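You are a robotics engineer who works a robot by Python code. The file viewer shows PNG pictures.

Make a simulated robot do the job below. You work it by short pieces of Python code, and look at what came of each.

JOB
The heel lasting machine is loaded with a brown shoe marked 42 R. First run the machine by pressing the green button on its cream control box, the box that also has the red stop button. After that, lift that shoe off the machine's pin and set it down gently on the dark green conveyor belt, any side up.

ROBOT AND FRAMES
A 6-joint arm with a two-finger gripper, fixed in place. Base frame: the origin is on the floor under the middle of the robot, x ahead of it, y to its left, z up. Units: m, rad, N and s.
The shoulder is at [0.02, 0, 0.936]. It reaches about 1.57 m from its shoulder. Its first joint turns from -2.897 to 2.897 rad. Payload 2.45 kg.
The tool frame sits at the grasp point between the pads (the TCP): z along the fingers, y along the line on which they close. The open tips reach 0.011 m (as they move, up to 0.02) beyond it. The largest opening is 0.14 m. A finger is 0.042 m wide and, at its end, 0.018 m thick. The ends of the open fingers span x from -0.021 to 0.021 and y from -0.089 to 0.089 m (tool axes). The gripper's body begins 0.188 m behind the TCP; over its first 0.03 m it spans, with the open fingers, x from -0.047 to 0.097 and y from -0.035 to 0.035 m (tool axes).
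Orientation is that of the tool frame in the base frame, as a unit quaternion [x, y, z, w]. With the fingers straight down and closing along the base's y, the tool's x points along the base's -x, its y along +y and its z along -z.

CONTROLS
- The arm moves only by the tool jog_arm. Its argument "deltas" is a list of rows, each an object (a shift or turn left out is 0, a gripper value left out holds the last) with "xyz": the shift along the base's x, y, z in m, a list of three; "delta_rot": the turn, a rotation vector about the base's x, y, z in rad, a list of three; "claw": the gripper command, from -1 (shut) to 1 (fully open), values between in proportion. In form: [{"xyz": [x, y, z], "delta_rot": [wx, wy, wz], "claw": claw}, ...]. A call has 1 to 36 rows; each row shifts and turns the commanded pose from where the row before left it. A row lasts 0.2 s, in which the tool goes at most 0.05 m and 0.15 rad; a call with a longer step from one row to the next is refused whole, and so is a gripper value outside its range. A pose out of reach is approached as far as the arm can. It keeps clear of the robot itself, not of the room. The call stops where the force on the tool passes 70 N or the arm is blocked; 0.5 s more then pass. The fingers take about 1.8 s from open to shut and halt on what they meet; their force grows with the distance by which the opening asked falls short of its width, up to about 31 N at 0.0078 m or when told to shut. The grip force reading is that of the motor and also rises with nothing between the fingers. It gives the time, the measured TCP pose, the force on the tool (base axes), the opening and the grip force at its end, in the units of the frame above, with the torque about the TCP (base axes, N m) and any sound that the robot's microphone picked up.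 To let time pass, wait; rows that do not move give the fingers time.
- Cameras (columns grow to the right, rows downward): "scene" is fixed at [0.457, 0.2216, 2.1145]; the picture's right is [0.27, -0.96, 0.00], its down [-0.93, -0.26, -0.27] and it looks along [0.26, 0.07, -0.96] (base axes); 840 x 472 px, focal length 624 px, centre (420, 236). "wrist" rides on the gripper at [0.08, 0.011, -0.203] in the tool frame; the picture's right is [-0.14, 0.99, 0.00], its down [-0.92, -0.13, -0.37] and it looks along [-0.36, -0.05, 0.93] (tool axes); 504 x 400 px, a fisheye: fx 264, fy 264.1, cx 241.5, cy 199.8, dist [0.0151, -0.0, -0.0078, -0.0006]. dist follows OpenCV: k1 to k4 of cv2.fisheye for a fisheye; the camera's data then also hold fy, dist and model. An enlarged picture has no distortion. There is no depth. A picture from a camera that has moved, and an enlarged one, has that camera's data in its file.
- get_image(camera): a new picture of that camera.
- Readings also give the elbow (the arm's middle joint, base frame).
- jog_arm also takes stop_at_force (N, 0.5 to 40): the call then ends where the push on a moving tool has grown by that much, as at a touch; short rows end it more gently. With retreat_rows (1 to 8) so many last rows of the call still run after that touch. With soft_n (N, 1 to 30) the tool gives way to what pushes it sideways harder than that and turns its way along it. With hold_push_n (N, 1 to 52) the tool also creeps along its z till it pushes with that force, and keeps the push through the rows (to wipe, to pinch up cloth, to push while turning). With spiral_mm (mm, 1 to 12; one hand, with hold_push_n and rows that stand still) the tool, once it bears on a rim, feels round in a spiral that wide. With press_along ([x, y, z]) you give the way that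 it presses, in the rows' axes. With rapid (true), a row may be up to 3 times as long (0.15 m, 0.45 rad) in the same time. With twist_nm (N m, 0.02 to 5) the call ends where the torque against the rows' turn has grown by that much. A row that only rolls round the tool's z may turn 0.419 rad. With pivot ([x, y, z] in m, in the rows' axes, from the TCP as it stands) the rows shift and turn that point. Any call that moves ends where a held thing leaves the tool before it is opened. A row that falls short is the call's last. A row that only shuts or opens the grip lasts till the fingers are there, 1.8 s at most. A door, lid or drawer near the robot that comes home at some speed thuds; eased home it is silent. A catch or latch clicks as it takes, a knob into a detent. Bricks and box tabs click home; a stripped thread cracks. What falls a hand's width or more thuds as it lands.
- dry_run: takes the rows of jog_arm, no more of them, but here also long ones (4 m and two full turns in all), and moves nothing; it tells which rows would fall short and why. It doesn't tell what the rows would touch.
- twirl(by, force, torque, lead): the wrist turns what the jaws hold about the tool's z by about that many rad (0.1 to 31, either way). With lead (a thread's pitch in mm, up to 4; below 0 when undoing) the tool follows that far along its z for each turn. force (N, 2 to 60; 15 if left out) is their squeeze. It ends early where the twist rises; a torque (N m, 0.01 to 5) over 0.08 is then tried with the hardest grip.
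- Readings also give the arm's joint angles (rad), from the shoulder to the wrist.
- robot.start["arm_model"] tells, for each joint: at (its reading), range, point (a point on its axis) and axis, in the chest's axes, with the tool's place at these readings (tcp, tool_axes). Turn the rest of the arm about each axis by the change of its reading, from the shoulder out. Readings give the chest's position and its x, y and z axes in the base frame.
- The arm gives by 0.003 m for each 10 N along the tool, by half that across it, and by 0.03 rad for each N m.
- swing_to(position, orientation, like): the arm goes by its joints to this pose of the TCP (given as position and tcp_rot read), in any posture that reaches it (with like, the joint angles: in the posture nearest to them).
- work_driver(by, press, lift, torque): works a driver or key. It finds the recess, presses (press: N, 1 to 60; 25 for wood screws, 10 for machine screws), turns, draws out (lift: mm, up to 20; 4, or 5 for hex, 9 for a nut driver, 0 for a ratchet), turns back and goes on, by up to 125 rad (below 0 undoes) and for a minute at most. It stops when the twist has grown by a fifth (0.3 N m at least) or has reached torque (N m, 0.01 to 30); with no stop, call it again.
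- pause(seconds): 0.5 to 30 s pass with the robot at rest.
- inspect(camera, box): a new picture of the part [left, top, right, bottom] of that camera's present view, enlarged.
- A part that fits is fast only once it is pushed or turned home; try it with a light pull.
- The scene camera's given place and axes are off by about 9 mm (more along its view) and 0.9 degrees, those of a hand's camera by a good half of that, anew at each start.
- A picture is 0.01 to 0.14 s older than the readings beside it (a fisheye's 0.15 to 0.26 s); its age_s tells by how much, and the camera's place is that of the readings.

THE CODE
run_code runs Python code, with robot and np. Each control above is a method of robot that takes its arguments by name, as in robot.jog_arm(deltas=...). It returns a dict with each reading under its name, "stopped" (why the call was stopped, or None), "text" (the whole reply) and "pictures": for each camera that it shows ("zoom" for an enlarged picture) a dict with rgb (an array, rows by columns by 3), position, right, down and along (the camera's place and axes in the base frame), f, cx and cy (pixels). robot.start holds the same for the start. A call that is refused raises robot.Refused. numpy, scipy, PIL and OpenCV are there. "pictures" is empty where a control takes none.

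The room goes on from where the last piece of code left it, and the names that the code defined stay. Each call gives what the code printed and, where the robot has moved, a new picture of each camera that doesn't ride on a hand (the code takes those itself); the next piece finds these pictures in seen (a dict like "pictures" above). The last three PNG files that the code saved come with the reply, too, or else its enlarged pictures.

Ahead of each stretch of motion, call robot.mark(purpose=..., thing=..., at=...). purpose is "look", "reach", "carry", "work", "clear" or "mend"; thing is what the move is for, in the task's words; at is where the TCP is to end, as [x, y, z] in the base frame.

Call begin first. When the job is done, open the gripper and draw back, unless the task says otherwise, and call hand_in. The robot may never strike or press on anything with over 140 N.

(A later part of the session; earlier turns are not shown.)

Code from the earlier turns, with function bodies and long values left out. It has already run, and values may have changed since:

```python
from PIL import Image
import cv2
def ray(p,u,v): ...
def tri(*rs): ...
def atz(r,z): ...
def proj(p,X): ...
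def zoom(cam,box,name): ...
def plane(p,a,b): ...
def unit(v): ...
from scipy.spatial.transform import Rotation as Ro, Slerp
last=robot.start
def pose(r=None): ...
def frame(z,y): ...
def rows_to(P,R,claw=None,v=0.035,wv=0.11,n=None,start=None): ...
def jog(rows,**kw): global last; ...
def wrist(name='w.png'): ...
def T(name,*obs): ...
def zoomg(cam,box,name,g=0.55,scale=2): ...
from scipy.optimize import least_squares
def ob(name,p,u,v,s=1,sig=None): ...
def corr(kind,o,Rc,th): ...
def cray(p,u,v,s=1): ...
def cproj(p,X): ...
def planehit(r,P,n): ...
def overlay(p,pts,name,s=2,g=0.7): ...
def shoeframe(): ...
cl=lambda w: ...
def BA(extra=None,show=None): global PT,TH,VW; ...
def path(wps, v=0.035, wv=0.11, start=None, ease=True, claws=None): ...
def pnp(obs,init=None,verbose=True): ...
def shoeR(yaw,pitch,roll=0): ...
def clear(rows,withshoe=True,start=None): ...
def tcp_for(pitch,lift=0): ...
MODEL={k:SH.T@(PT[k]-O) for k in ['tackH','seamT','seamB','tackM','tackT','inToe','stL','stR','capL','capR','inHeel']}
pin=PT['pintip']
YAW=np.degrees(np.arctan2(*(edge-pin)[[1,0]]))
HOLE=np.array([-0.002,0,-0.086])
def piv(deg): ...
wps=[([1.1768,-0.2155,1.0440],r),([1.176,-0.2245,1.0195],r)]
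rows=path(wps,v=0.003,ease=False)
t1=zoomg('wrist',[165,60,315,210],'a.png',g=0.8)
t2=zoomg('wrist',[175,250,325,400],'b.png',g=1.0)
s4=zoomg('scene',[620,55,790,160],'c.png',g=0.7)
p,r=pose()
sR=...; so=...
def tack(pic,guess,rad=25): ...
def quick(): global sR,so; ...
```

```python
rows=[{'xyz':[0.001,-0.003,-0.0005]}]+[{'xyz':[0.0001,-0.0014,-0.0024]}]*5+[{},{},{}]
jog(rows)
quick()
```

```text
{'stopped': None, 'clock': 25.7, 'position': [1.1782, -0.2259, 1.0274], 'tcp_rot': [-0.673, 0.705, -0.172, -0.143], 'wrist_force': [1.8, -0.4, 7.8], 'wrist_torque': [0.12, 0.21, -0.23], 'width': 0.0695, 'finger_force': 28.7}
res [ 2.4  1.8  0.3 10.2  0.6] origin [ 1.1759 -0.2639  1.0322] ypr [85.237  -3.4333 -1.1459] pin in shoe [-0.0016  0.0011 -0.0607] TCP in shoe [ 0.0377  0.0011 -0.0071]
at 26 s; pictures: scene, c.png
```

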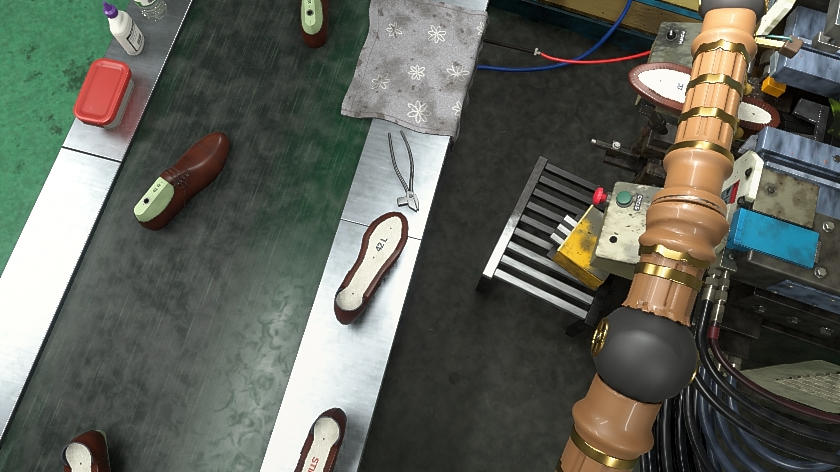

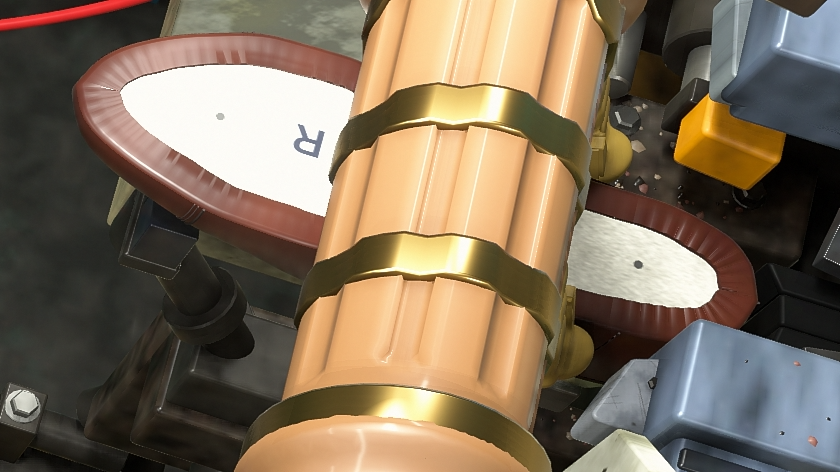

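```python
quick(); quick()
print('cone top z at hole',(so+sR.apply([-0.002,0,-0.0855]))[2],'block',PT['blkA'][2],PT['blkB'][2])
s5=zoomg('scene',[715,95,785,165],'b.png',g=0.5)
W8=wrist('a.png')
```

```text
res [0.2 0.2 0.1 0.7 0.5] origin [ 1.1759 -0.264   1.0302] ypr [85.2335 -4.2012 -1.1459] pin in shoe [-0.0021  0.001  -0.0586] TCP in shoe [ 0.0379  0.001  -0.0056]
res [0.2 0.2 0.1 0.7 0.5] origin [ 1.1759 -0.264   1.0302] ypr [85.2355 -4.209  -1.1459] pin in shoe [-0.0021  0.001  -0.0586] TCP in shoe [ 0.0379  0.001  -0.0056]
cone top z at hole 0.944792755768433 block 0.9419961335332712 0.9429367726709381
b.png (472, 840, 3) 4207.4 -1805.1 950.7
at 26 s; pictures: c.png, b.png, a.png
```

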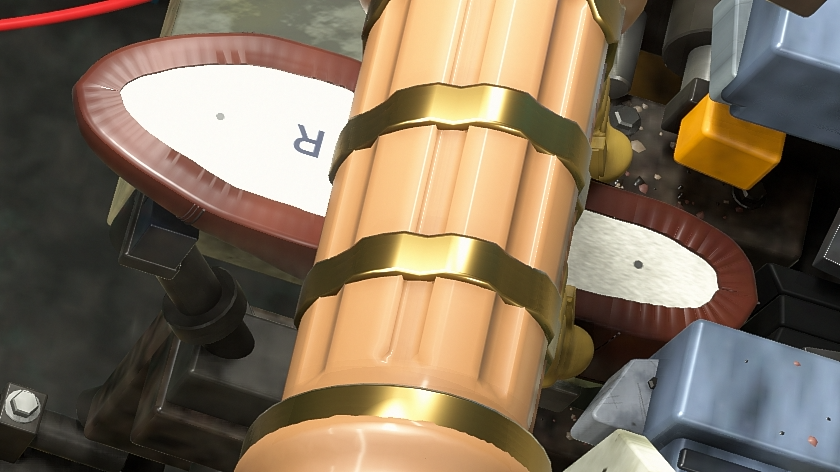

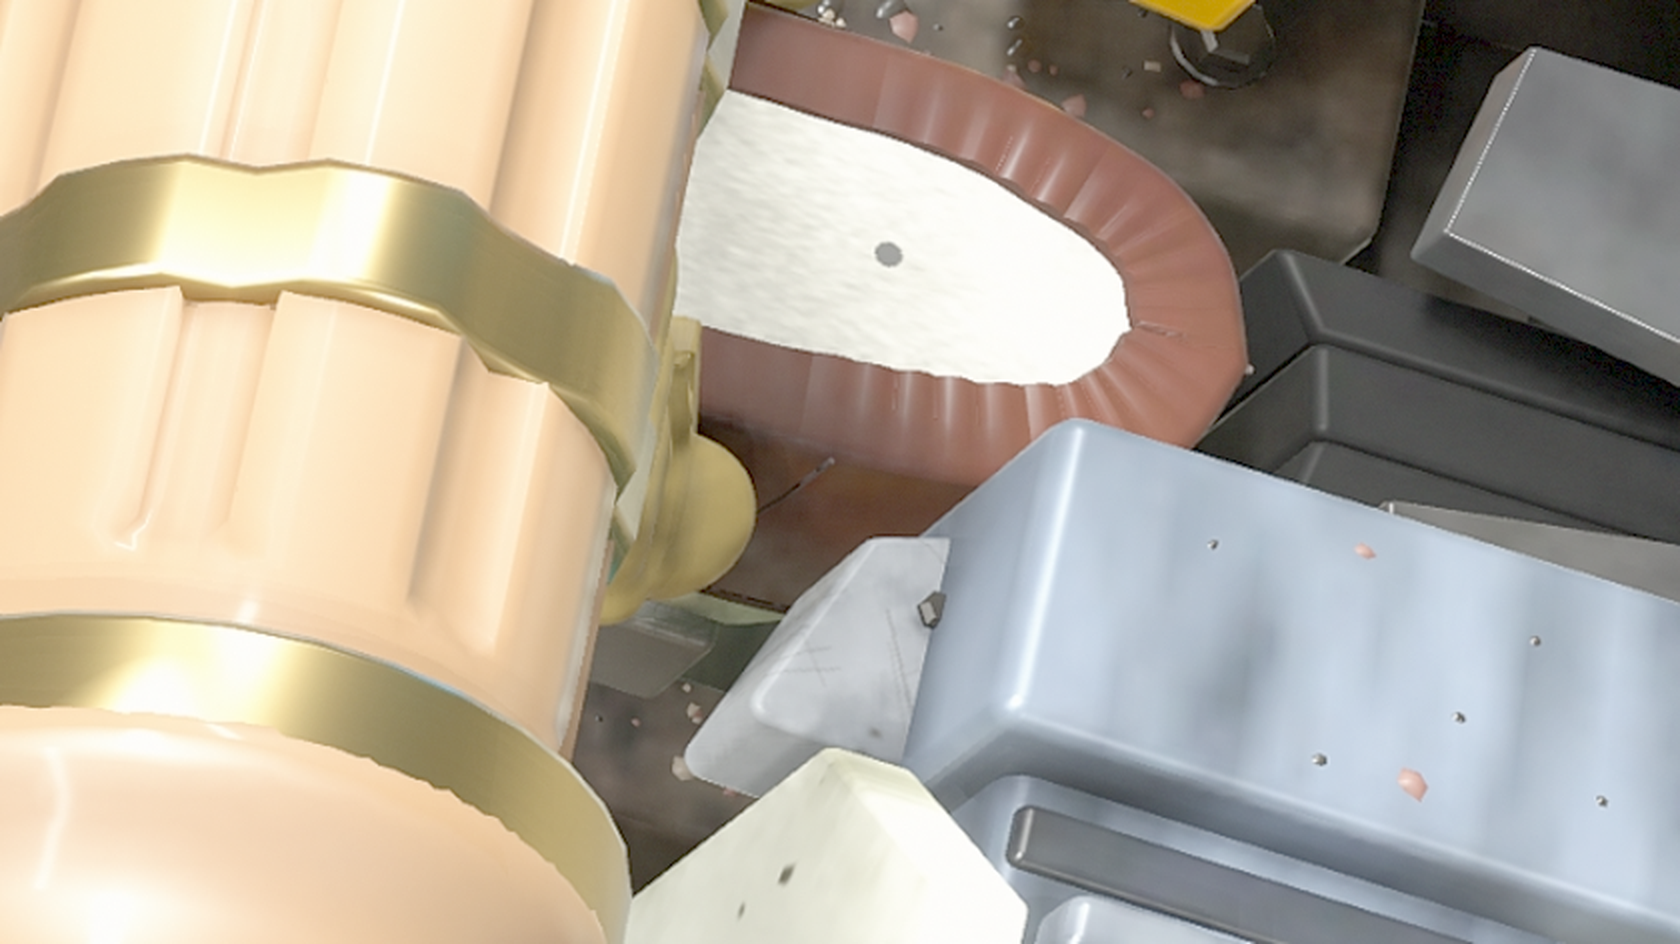

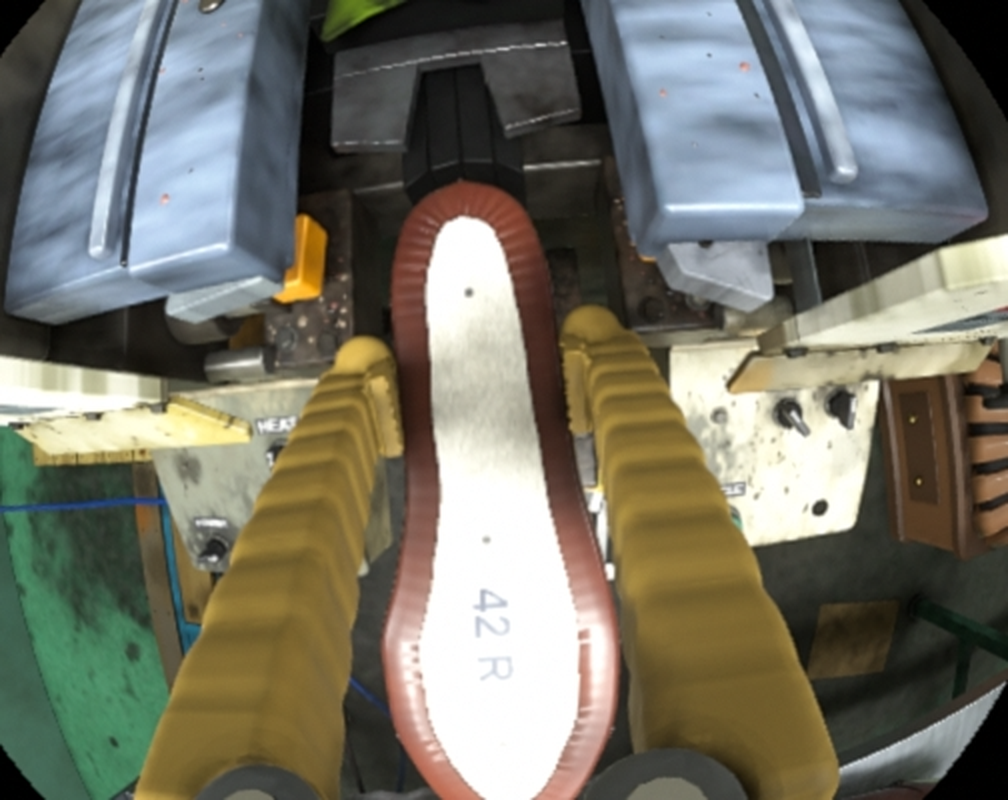

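```python
p,r=pose(); SEAT=(so.copy(),sR)
btn=PT['btn']
fwm=np.array([np.cos(np.radians(YAW)),np.sin(np.radians(YAW)),0]); latm=np.array([-fwm[1],fwm[0],0])
print('panel slope',np.degrees(np.arctan2(PT['wipC'][2]-PT['E'][2],(PT['E']-PT['wipC'])@fwm)))
nP=fwm*np.sin(np.radians(22))+np.array([0,0,np.cos(np.radians(22))])
RB=frame(-nP,latm)
PB=btn+nP*0.042
r1=Ro.from_rotvec([-0.05,-0.04,0])*r; r2=Ro.from_rotvec([-0.03,-0.08,0])*r
w1=(p+[0.001,0.022,0.055],r1)
rowsA=[{'claw':cl(0.09)}]+path([w1],v=0.02)
wps=[([1.095,-0.125,1.088],r2),(btn+nP*0.17+[0.005,0,0],RB),(PB,RB)]
rowsB=path(wps,v=[0.035,0.035,0.028],start=w1,claws=[-1,-1,-1])
clear(rowsA+rowsB,withshoe=False)
t=robot.dry_run(deltas=rowsA+rowsB)['text']; print(t,len(rowsA),len(rowsB)); assert 'every row' in t
robot.mark(purpose='clear',thing='brown shoe 42 R, now on the pin',at=w1[0].tolist())
jog(rowsA)
W9=wrist('a.png')
```

```text
panel slope 23.90774318717508
{('hand', 'toerest'): (0.029, 10), ('hand', 'wingN'): (0.026, 10), ('hand', 'over'): (0.007, 2), ('hand', 'blueN'): (0.023, 3), ('hand', 'blueF'): (0.023, 2), ('hand', 'guardN'): (0.043, 6), ('hand', 'guardF'): (0.049, 0), ('hand', 'yel'): (0.01, 0), ('hand', 'yelN'): (0.005, 0)}
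every row is in reach 5 13
{'stopped': None, 'clock': 28.0, 'position': [1.1793, -0.2066, 1.0752], 'tcp_rot': [-0.668, 0.7, -0.207, -0.148], 'wrist_force': [-0.5, -0.1, -0.1], 'wrist_torque': [0.02, 0.01, -0.01], 'width': 0.0894, 'finger_force': 0.1}
at 28 s; pictures: scene, a.png
```

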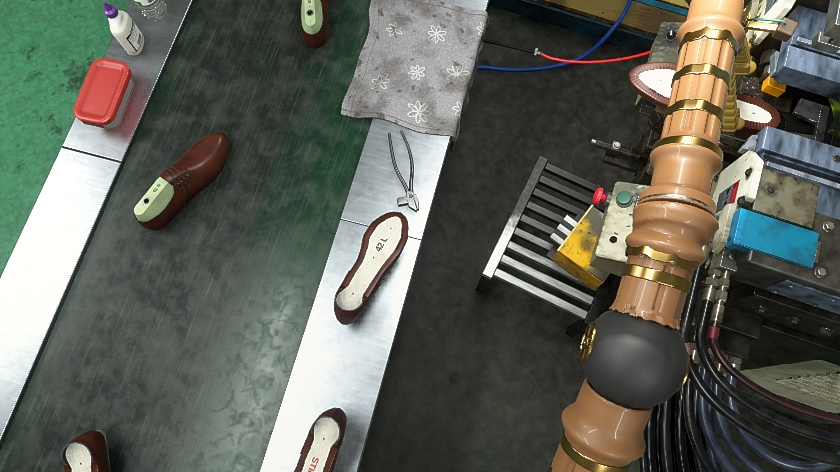

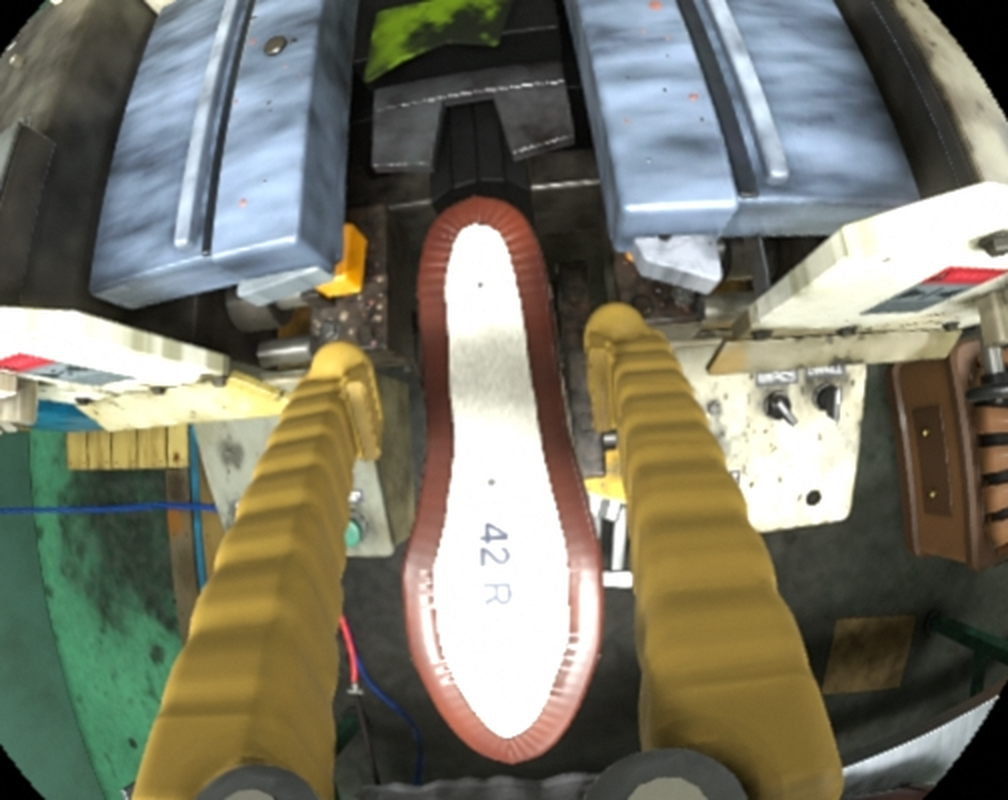

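```python
nP=fwm*np.sin(np.radians(23))+np.array([0,0,np.cos(np.radians(23))]); RB=frame(-nP,latm); PB=btn+nP*0.04
wps=[([1.155,-0.172,1.089],r2),([1.092,-0.12,1.088],r2),(btn+nP*0.17+[0.005,0,0],RB),(PB,RB)]
rows=path(wps,v=[0.03,0.035,0.035,0.028],claws=[-1]*4)
clear(rows,withshoe=False)
t=robot.dry_run(deltas=rows)['text']; print(t,len(rows)); assert 'every row' in t
robot.mark(purpose='reach',thing='green button on the cream control box',at=PB.tolist())
jog(rows); print(PB)
W10=wrist('a.png')
b1=zoomg('wrist',[185,115,305,235],'b.png',g=0.9)
b2=zoomg('scene',[585,160,665,230],'c.png',g=0.8)
```

```text
{('hand', 'toerest'): (0.032, 6), ('hand', 'wingN'): (0.028, 5), ('hand', 'over'): (0.031, 0), ('hand', 'blueN'): (0.034, 0), ('hand', 'blueF'): (0.041, 0), ('hand', 'yelN'): (0.038, 0)}
every row is in reach 14
{'stopped': None, 'clock': 31.2, 'position': [1.026, -0.0825, 0.8735], 'tcp_rot': [-0.662, 0.723, -0.136, -0.144], 'wrist_force': [-0.1, 0.3, -0.9], 'wrist_torque': [-0.02, -0.01, -0.01], 'width': 0.0002, 'finger_force': 29.1}
[ 1.0269 -0.0831  0.8736]
b.png (504, 504, 3) 1054.1 236.6 358.4
c.png (472, 840, 3) 4207.4 -962.3 512.5
at 31 s; pictures: scene, a.png, b.png, c.png
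```

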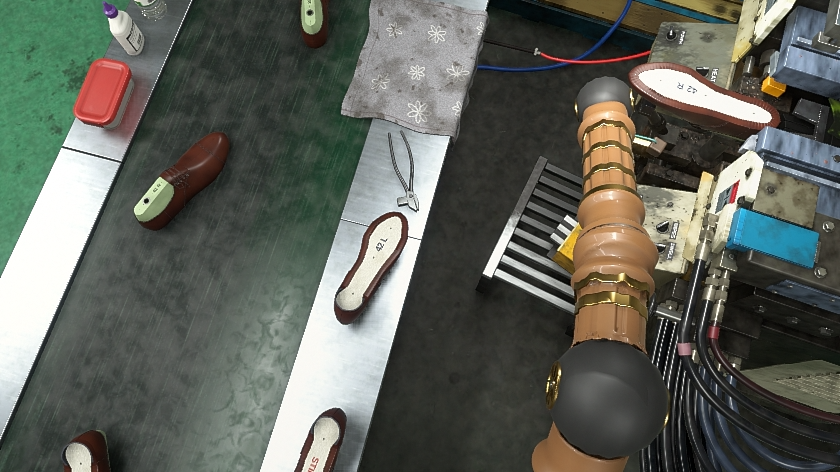

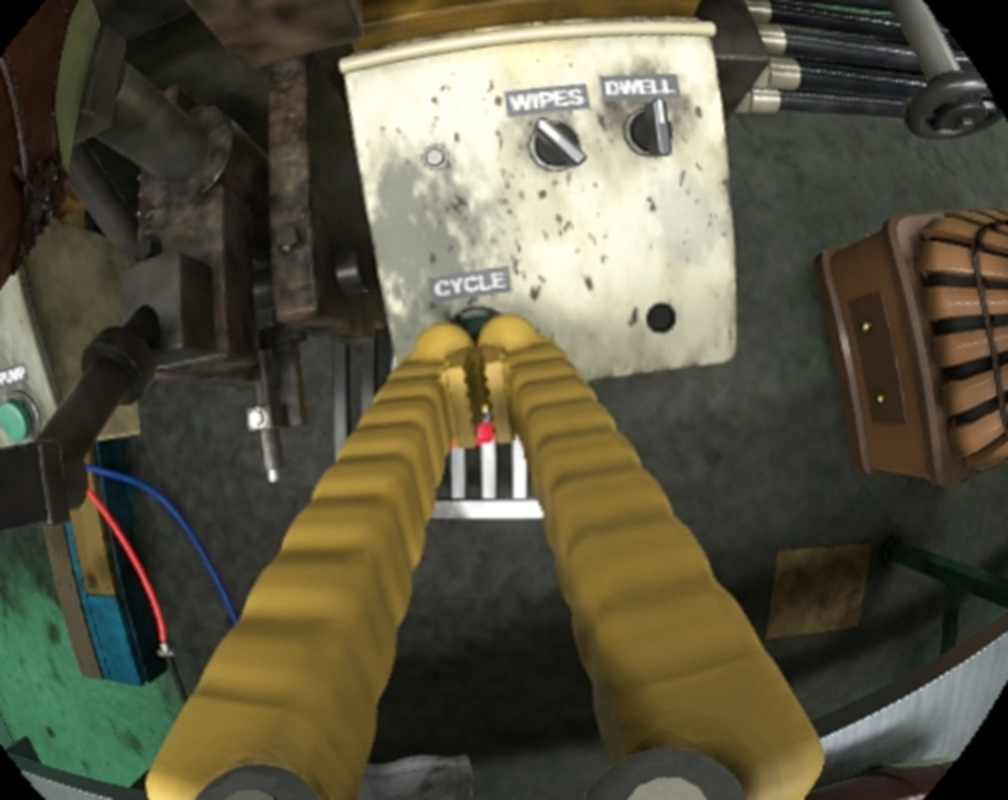

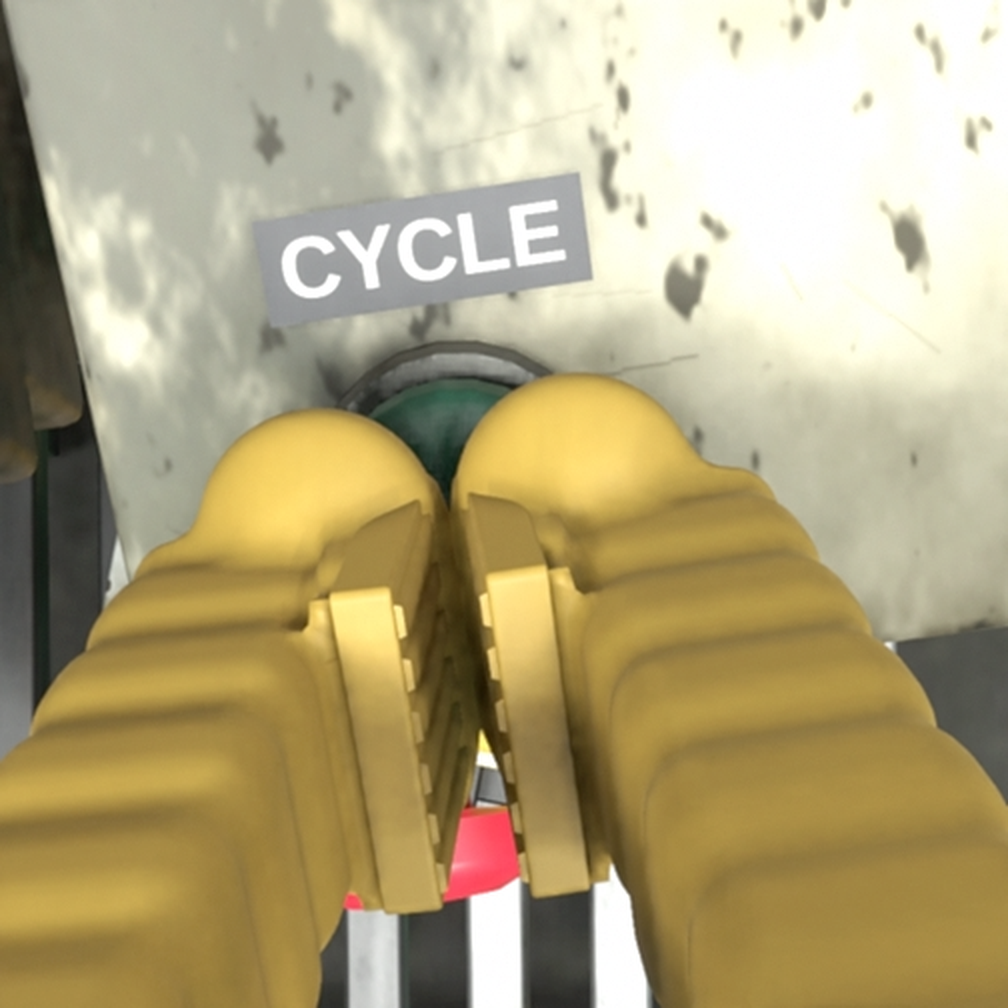

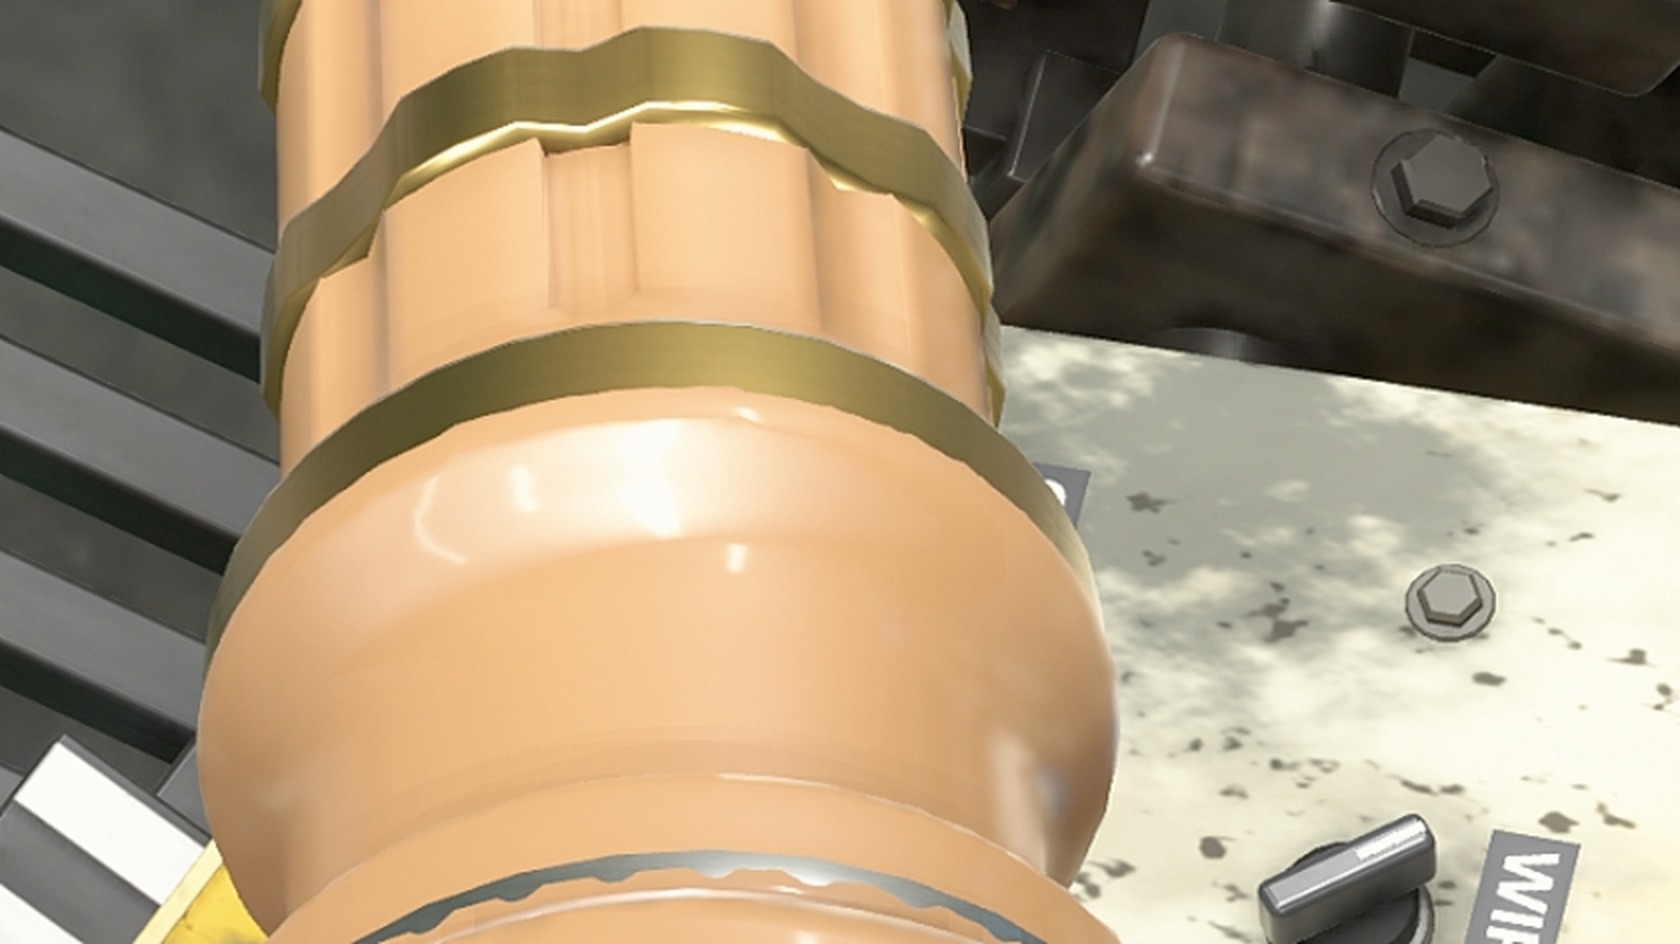

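```python
p,r=pose()
print('btn px',cproj(b1,btn)*2,'edge px',cproj(b1,btn+r.apply([0.0135,0,0]))*2,'btn in tool',r.inv().apply(btn-p),'E',cproj(b1,PT['E'])*2)
print('tips',cproj(b1,p+r.apply([0,0.012,0.008]))*2,cproj(b1,p+r.apply([0,-0.012,0.008]))*2)
b3=zoomg('wrist',[0,0,110,130],'a.png',g=0.5)
```

```text
btn px [452.6239 529.2753] edge px [435.6838 420.0044] btn in tool [ 0.0006 -0.0008  0.0401] E [539.7229 237.169 ]
tips [569.9279 606.354 ] [345.6055 637.1051]
a.png (504, 504, 3) 272.5 584.1 584.1
at 31 s; pictures: a.png
```

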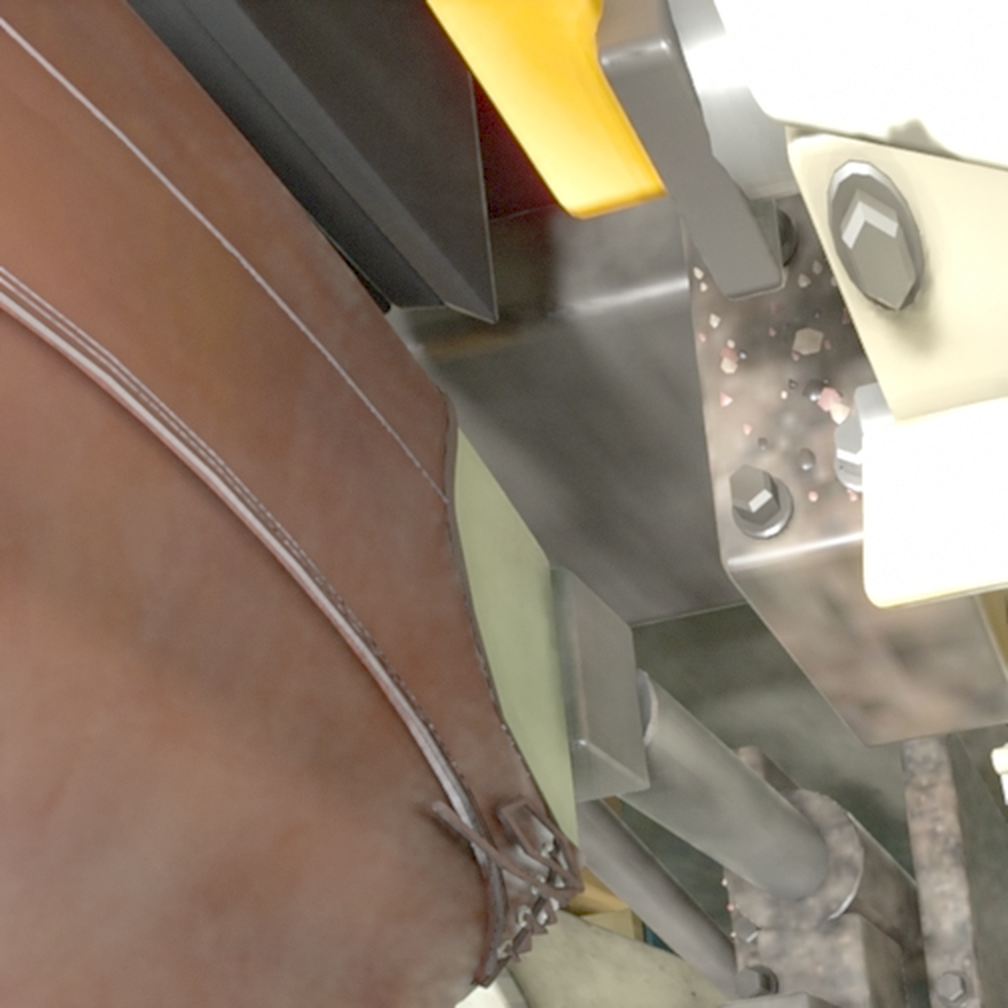

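```python
p,r=pose(); zt=r.apply([0,0,1])
rows=[{'xyz':(zt*0.004).tolist()} for i in range(9)]+[{'xyz':(-zt*0.015).tolist()},{'xyz':(-zt*0.04).tolist()},{'xyz':(-zt*0.045).tolist()},{'xyz':(-zt*0.03).tolist()}]
robot.mark(purpose='work',thing='green button on the cream control box',at=(btn+nP*0.016).tolist())
jog(rows,stop_at_force=13,retreat_rows=4)
print(last['text'])
W11=wrist('a.png')
c0=zoomg('scene',[620,20,840,200],'b.png',g=0.7,scale=1)
```

```text
{'stopped': None, 'clock': 34.6, 'position': [1.0292, -0.0414, 0.9737], 'tcp_rot': [-0.662, 0.723, -0.137, -0.144], 'wrist_force': [0.2, 0.1, 0.5], 'wrist_torque': [-0.01, 0.0, -0.03], 'width': 0.0002, 'finger_force': 29.9}
clock: 34.6
position: [1.0292, -0.0414, 0.9737]
tcp_rot: [-0.662, 0.723, -0.137, -0.144]
wrist_force: [0.2, 0.1, 0.5]
wrist_torque: [-0.01, 0.0, -0.03]
width: 0.0002
finger_force: 29.9
joint angles: [-0.082, 0.716, 0.0, 1.244, -0.415, 1.272, -1.258]
elbow: [0.5148, 0.0413, 1.436]
joints allow a turn about the tool's z of: [4.189, -1.745]
a touch in row 8; it went on from row 10
chest position: [-0.0006, 0.001, 0.9361]
chest axes: [[1.0, -0.0004, -0.0002], [0.0004, 1.0, 0.0], [0.0002, 0.0, 1.0]]
heard: click
b.png (472, 840, 3) 1636.2 -261.3 566.4
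at 35 s; pictures: scene, a.png, b.png
```

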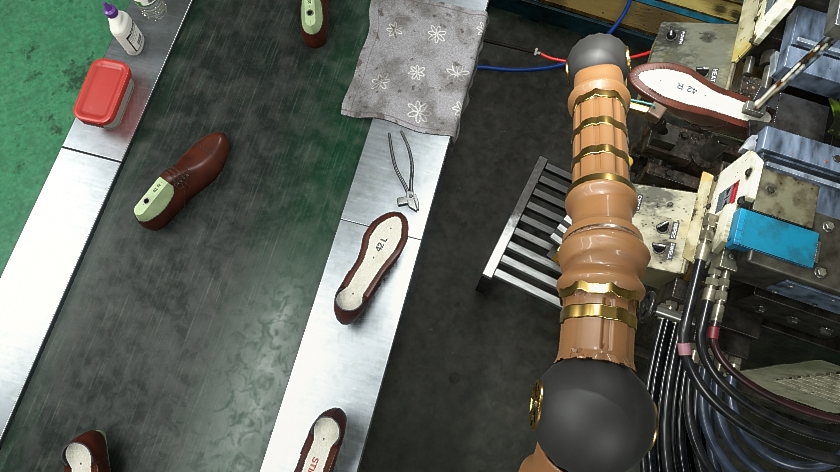

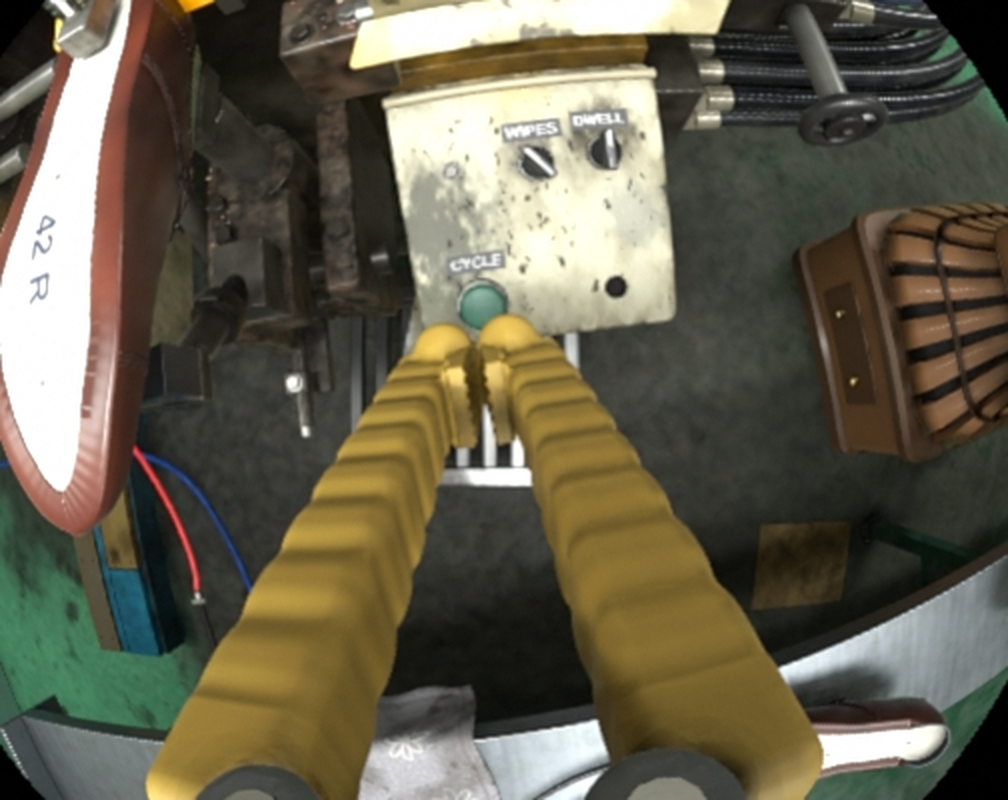

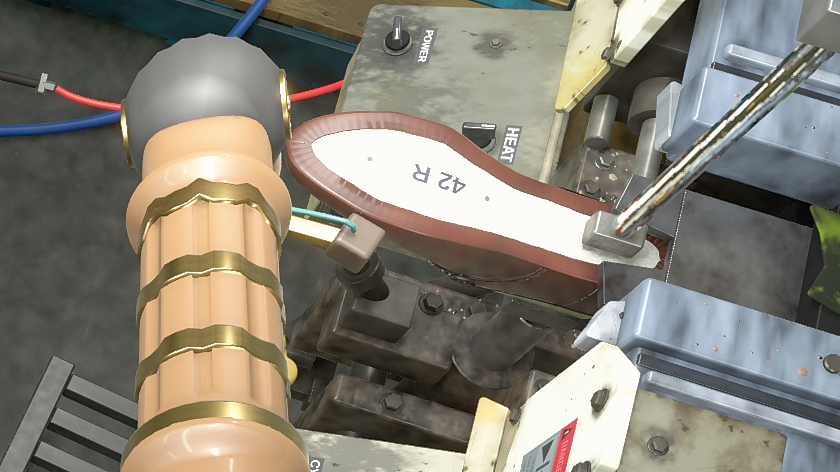

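```python
ims=[]
for i in range(4):
    q=robot.pause(seconds=1.5); print(q['clock'],[l for l in q['text'].split('\n') if 'heard' in l])
    ims.append(robot.inspect(camera='scene',box=[620,20,840,200])['pictures']['zoom']['rgb'])
Image.fromarray(np.vstack([np.hstack(ims[:2]),np.hstack(ims[2:])])).save('a.png')
print([round(float(np.abs(cv2.GaussianBlur(ims[i].astype(float)-ims[-1],(0,0),3)).max()),1) for i in range(4)])
```

```text
36.8 []
38.5 []
40.0 []
41.5 []
[189.8, 1.3, 2.9, 0.0]
at 42 s; pictures: scene, a.png
```

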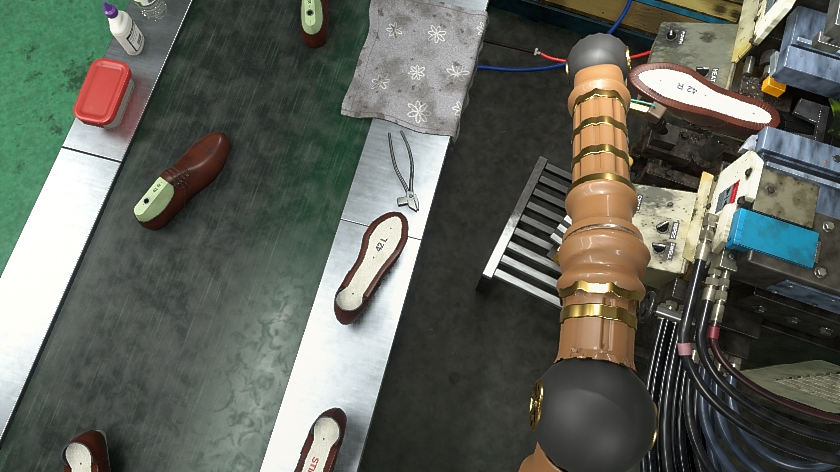

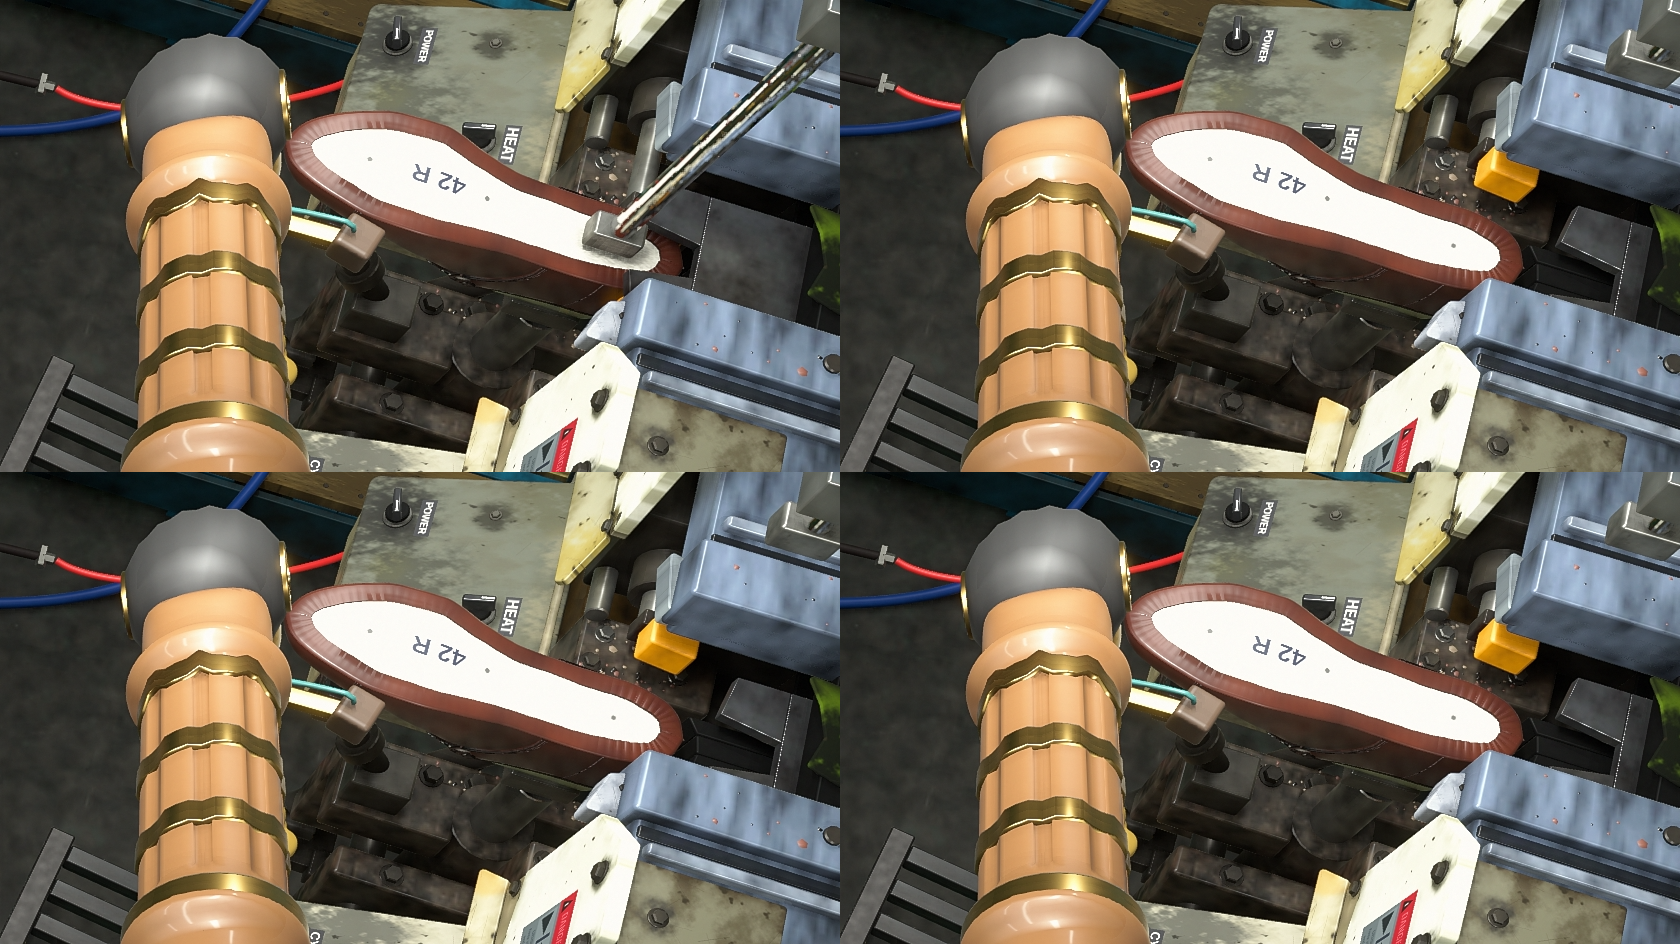

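```python
so,sR=SEAT
c=robot.inspect(camera='scene',box=[620,55,790,160])['pictures']['zoom']
for k in('tackH','tackM','tackT'):
    g=cproj(c,so+sR.apply(MODEL[k])); print(k,np.array(tack(c,g,15))-g)
sR0=shoeR(85.23,4.2)
th=np.radians(28); RG=frame(-(fwm*np.sin(th)+np.array([0,0,np.cos(th)])),latm)
G=so+sR0.apply([0.058,0.003,-0.017]); print(G)
Rpre=Ro.from_rotvec([0,-0.03,0])*RG
PRE=G+fwm*0.032+[0,0,0.066]
wps=[([1.042,-0.065,1.07],Ro.from_rotvec([0,-0.05,0])*RG),([1.10,-0.125,1.092],Ro.from_rotvec([0,-0.05,0])*RG),(PRE,Rpre),(G+fwm*0.014+[0,0,0.03],RG),(G,RG)]
rows=path(wps,v=[0.035,0.035,0.03,0.018,0.014],claws=[cl(0.11)]*5)
clear(rows,withshoe=False)
t=robot.dry_run(deltas=rows)['text']; print(t,len(rows)); assert 'every row' in t
robot.mark(purpose='reach',thing='brown shoe 42 R on the pin',at=G.tolist())
jog(rows)
W12=wrist('a.png')
print(sR0.inv().apply(pose()[0]-so))
```

```text
tackH [ 2.9652 -0.4207]
tackM [ 1.9499 -0.0394]
tackT [1.2976 0.4875]
[ 1.1779 -0.2049  1.0175]
{('hand', 'over'): (0.031, 12), ('hand', 'blueN'): (0.047, 11), ('hand', 'blueF'): (0.046, 11), ('hand', 'guardN'): (0.047, 14), ('hand', 'yel'): (0.028, 14), ('hand', 'yelN'): (0.028, 14)}
every row is in reach 15
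{'stopped': None, 'clock': 45.0, 'position': [1.1786, -0.2035, 1.0186], 'tcp_rot': [-0.655, 0.716, -0.162, -0.179], 'wrist_force': [-0.5, 0.4, 0.3], 'wrist_torque': [0.02, 0.0, -0.01], 'width': 0.1094, 'finger_force': 0.0}
[ 0.0595  0.0024 -0.016 ]
at 45 s; pictures: scene, a.png
```

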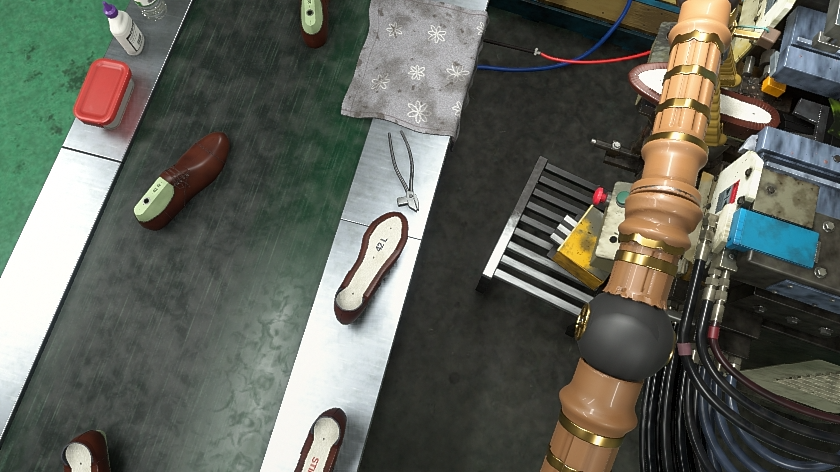

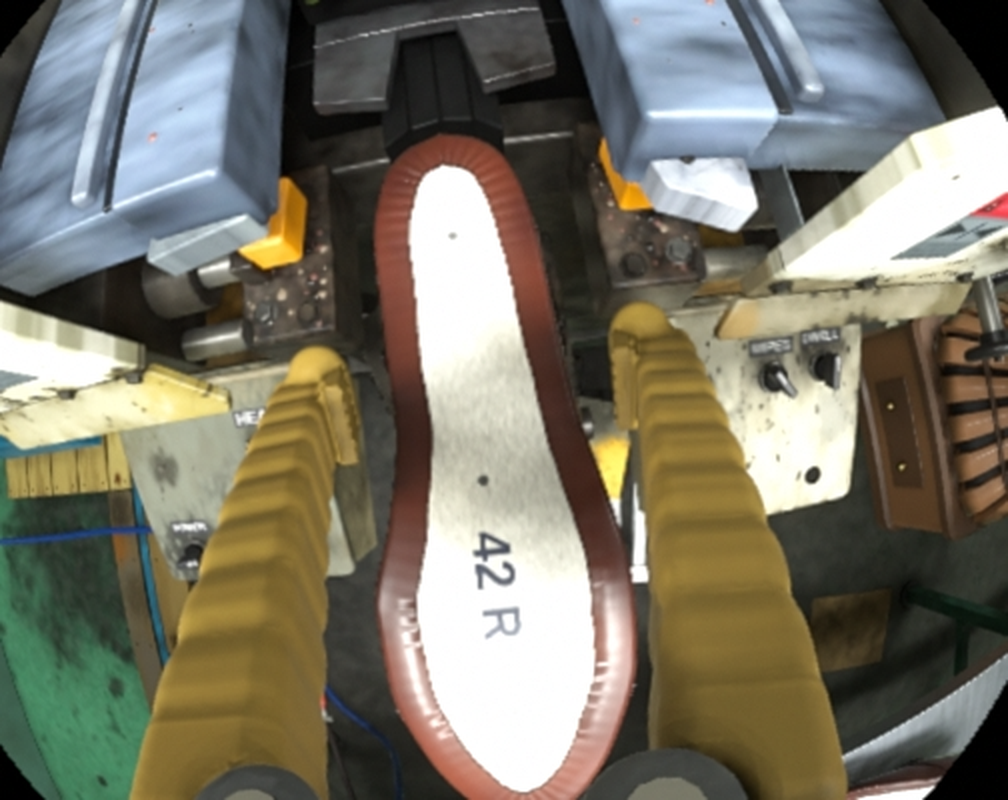

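```python
jog([{'claw':-1}])
p,r=pose()
robot.mark(purpose='carry',thing='brown shoe 42 R, off the pin',at=(p+[0,0,0.045]).tolist())
jog([{'xyz':[0,0,0.005]}]*9,stop_at_force=25)
t1=zoomg('wrist',[165,50,315,200],'a.png',g=0.8)
t2=zoomg('wrist',[175,225,345,400],'b.png',g=1.0)
s4=zoomg('scene',[620,40,790,145],'c.png',g=0.7)
```

```text
{'stopped': None, 'clock': 46.3, 'position': [1.1786, -0.2034, 1.0184], 'tcp_rot': [-0.654, 0.717, -0.162, -0.179], 'wrist_force': [-2.5, 2.4, 6.6], 'wrist_torque': [0.09, 0.0, 0.23], 'width': 0.0813, 'finger_force': 30.0}
{'stopped': None, 'clock': 48.6, 'position': [1.1788, -0.2036, 1.0627], 'tcp_rot': [-0.655, 0.716, -0.163, -0.181], 'wrist_force': [0.3, -1.0, -8.0], 'wrist_torque': [-0.21, 0.05, 0.01], 'width': 0.0813, 'finger_force': 30.1}
a.png (504, 504, 3) 769.4 257.2 503.0
b.png (504, 504, 3) 554.5 196.5 -53.5
c.png (472, 840, 3) 2804.9 -861.1 881.1
at 49 s; pictures: scene, a.png, b.png, c.png
```

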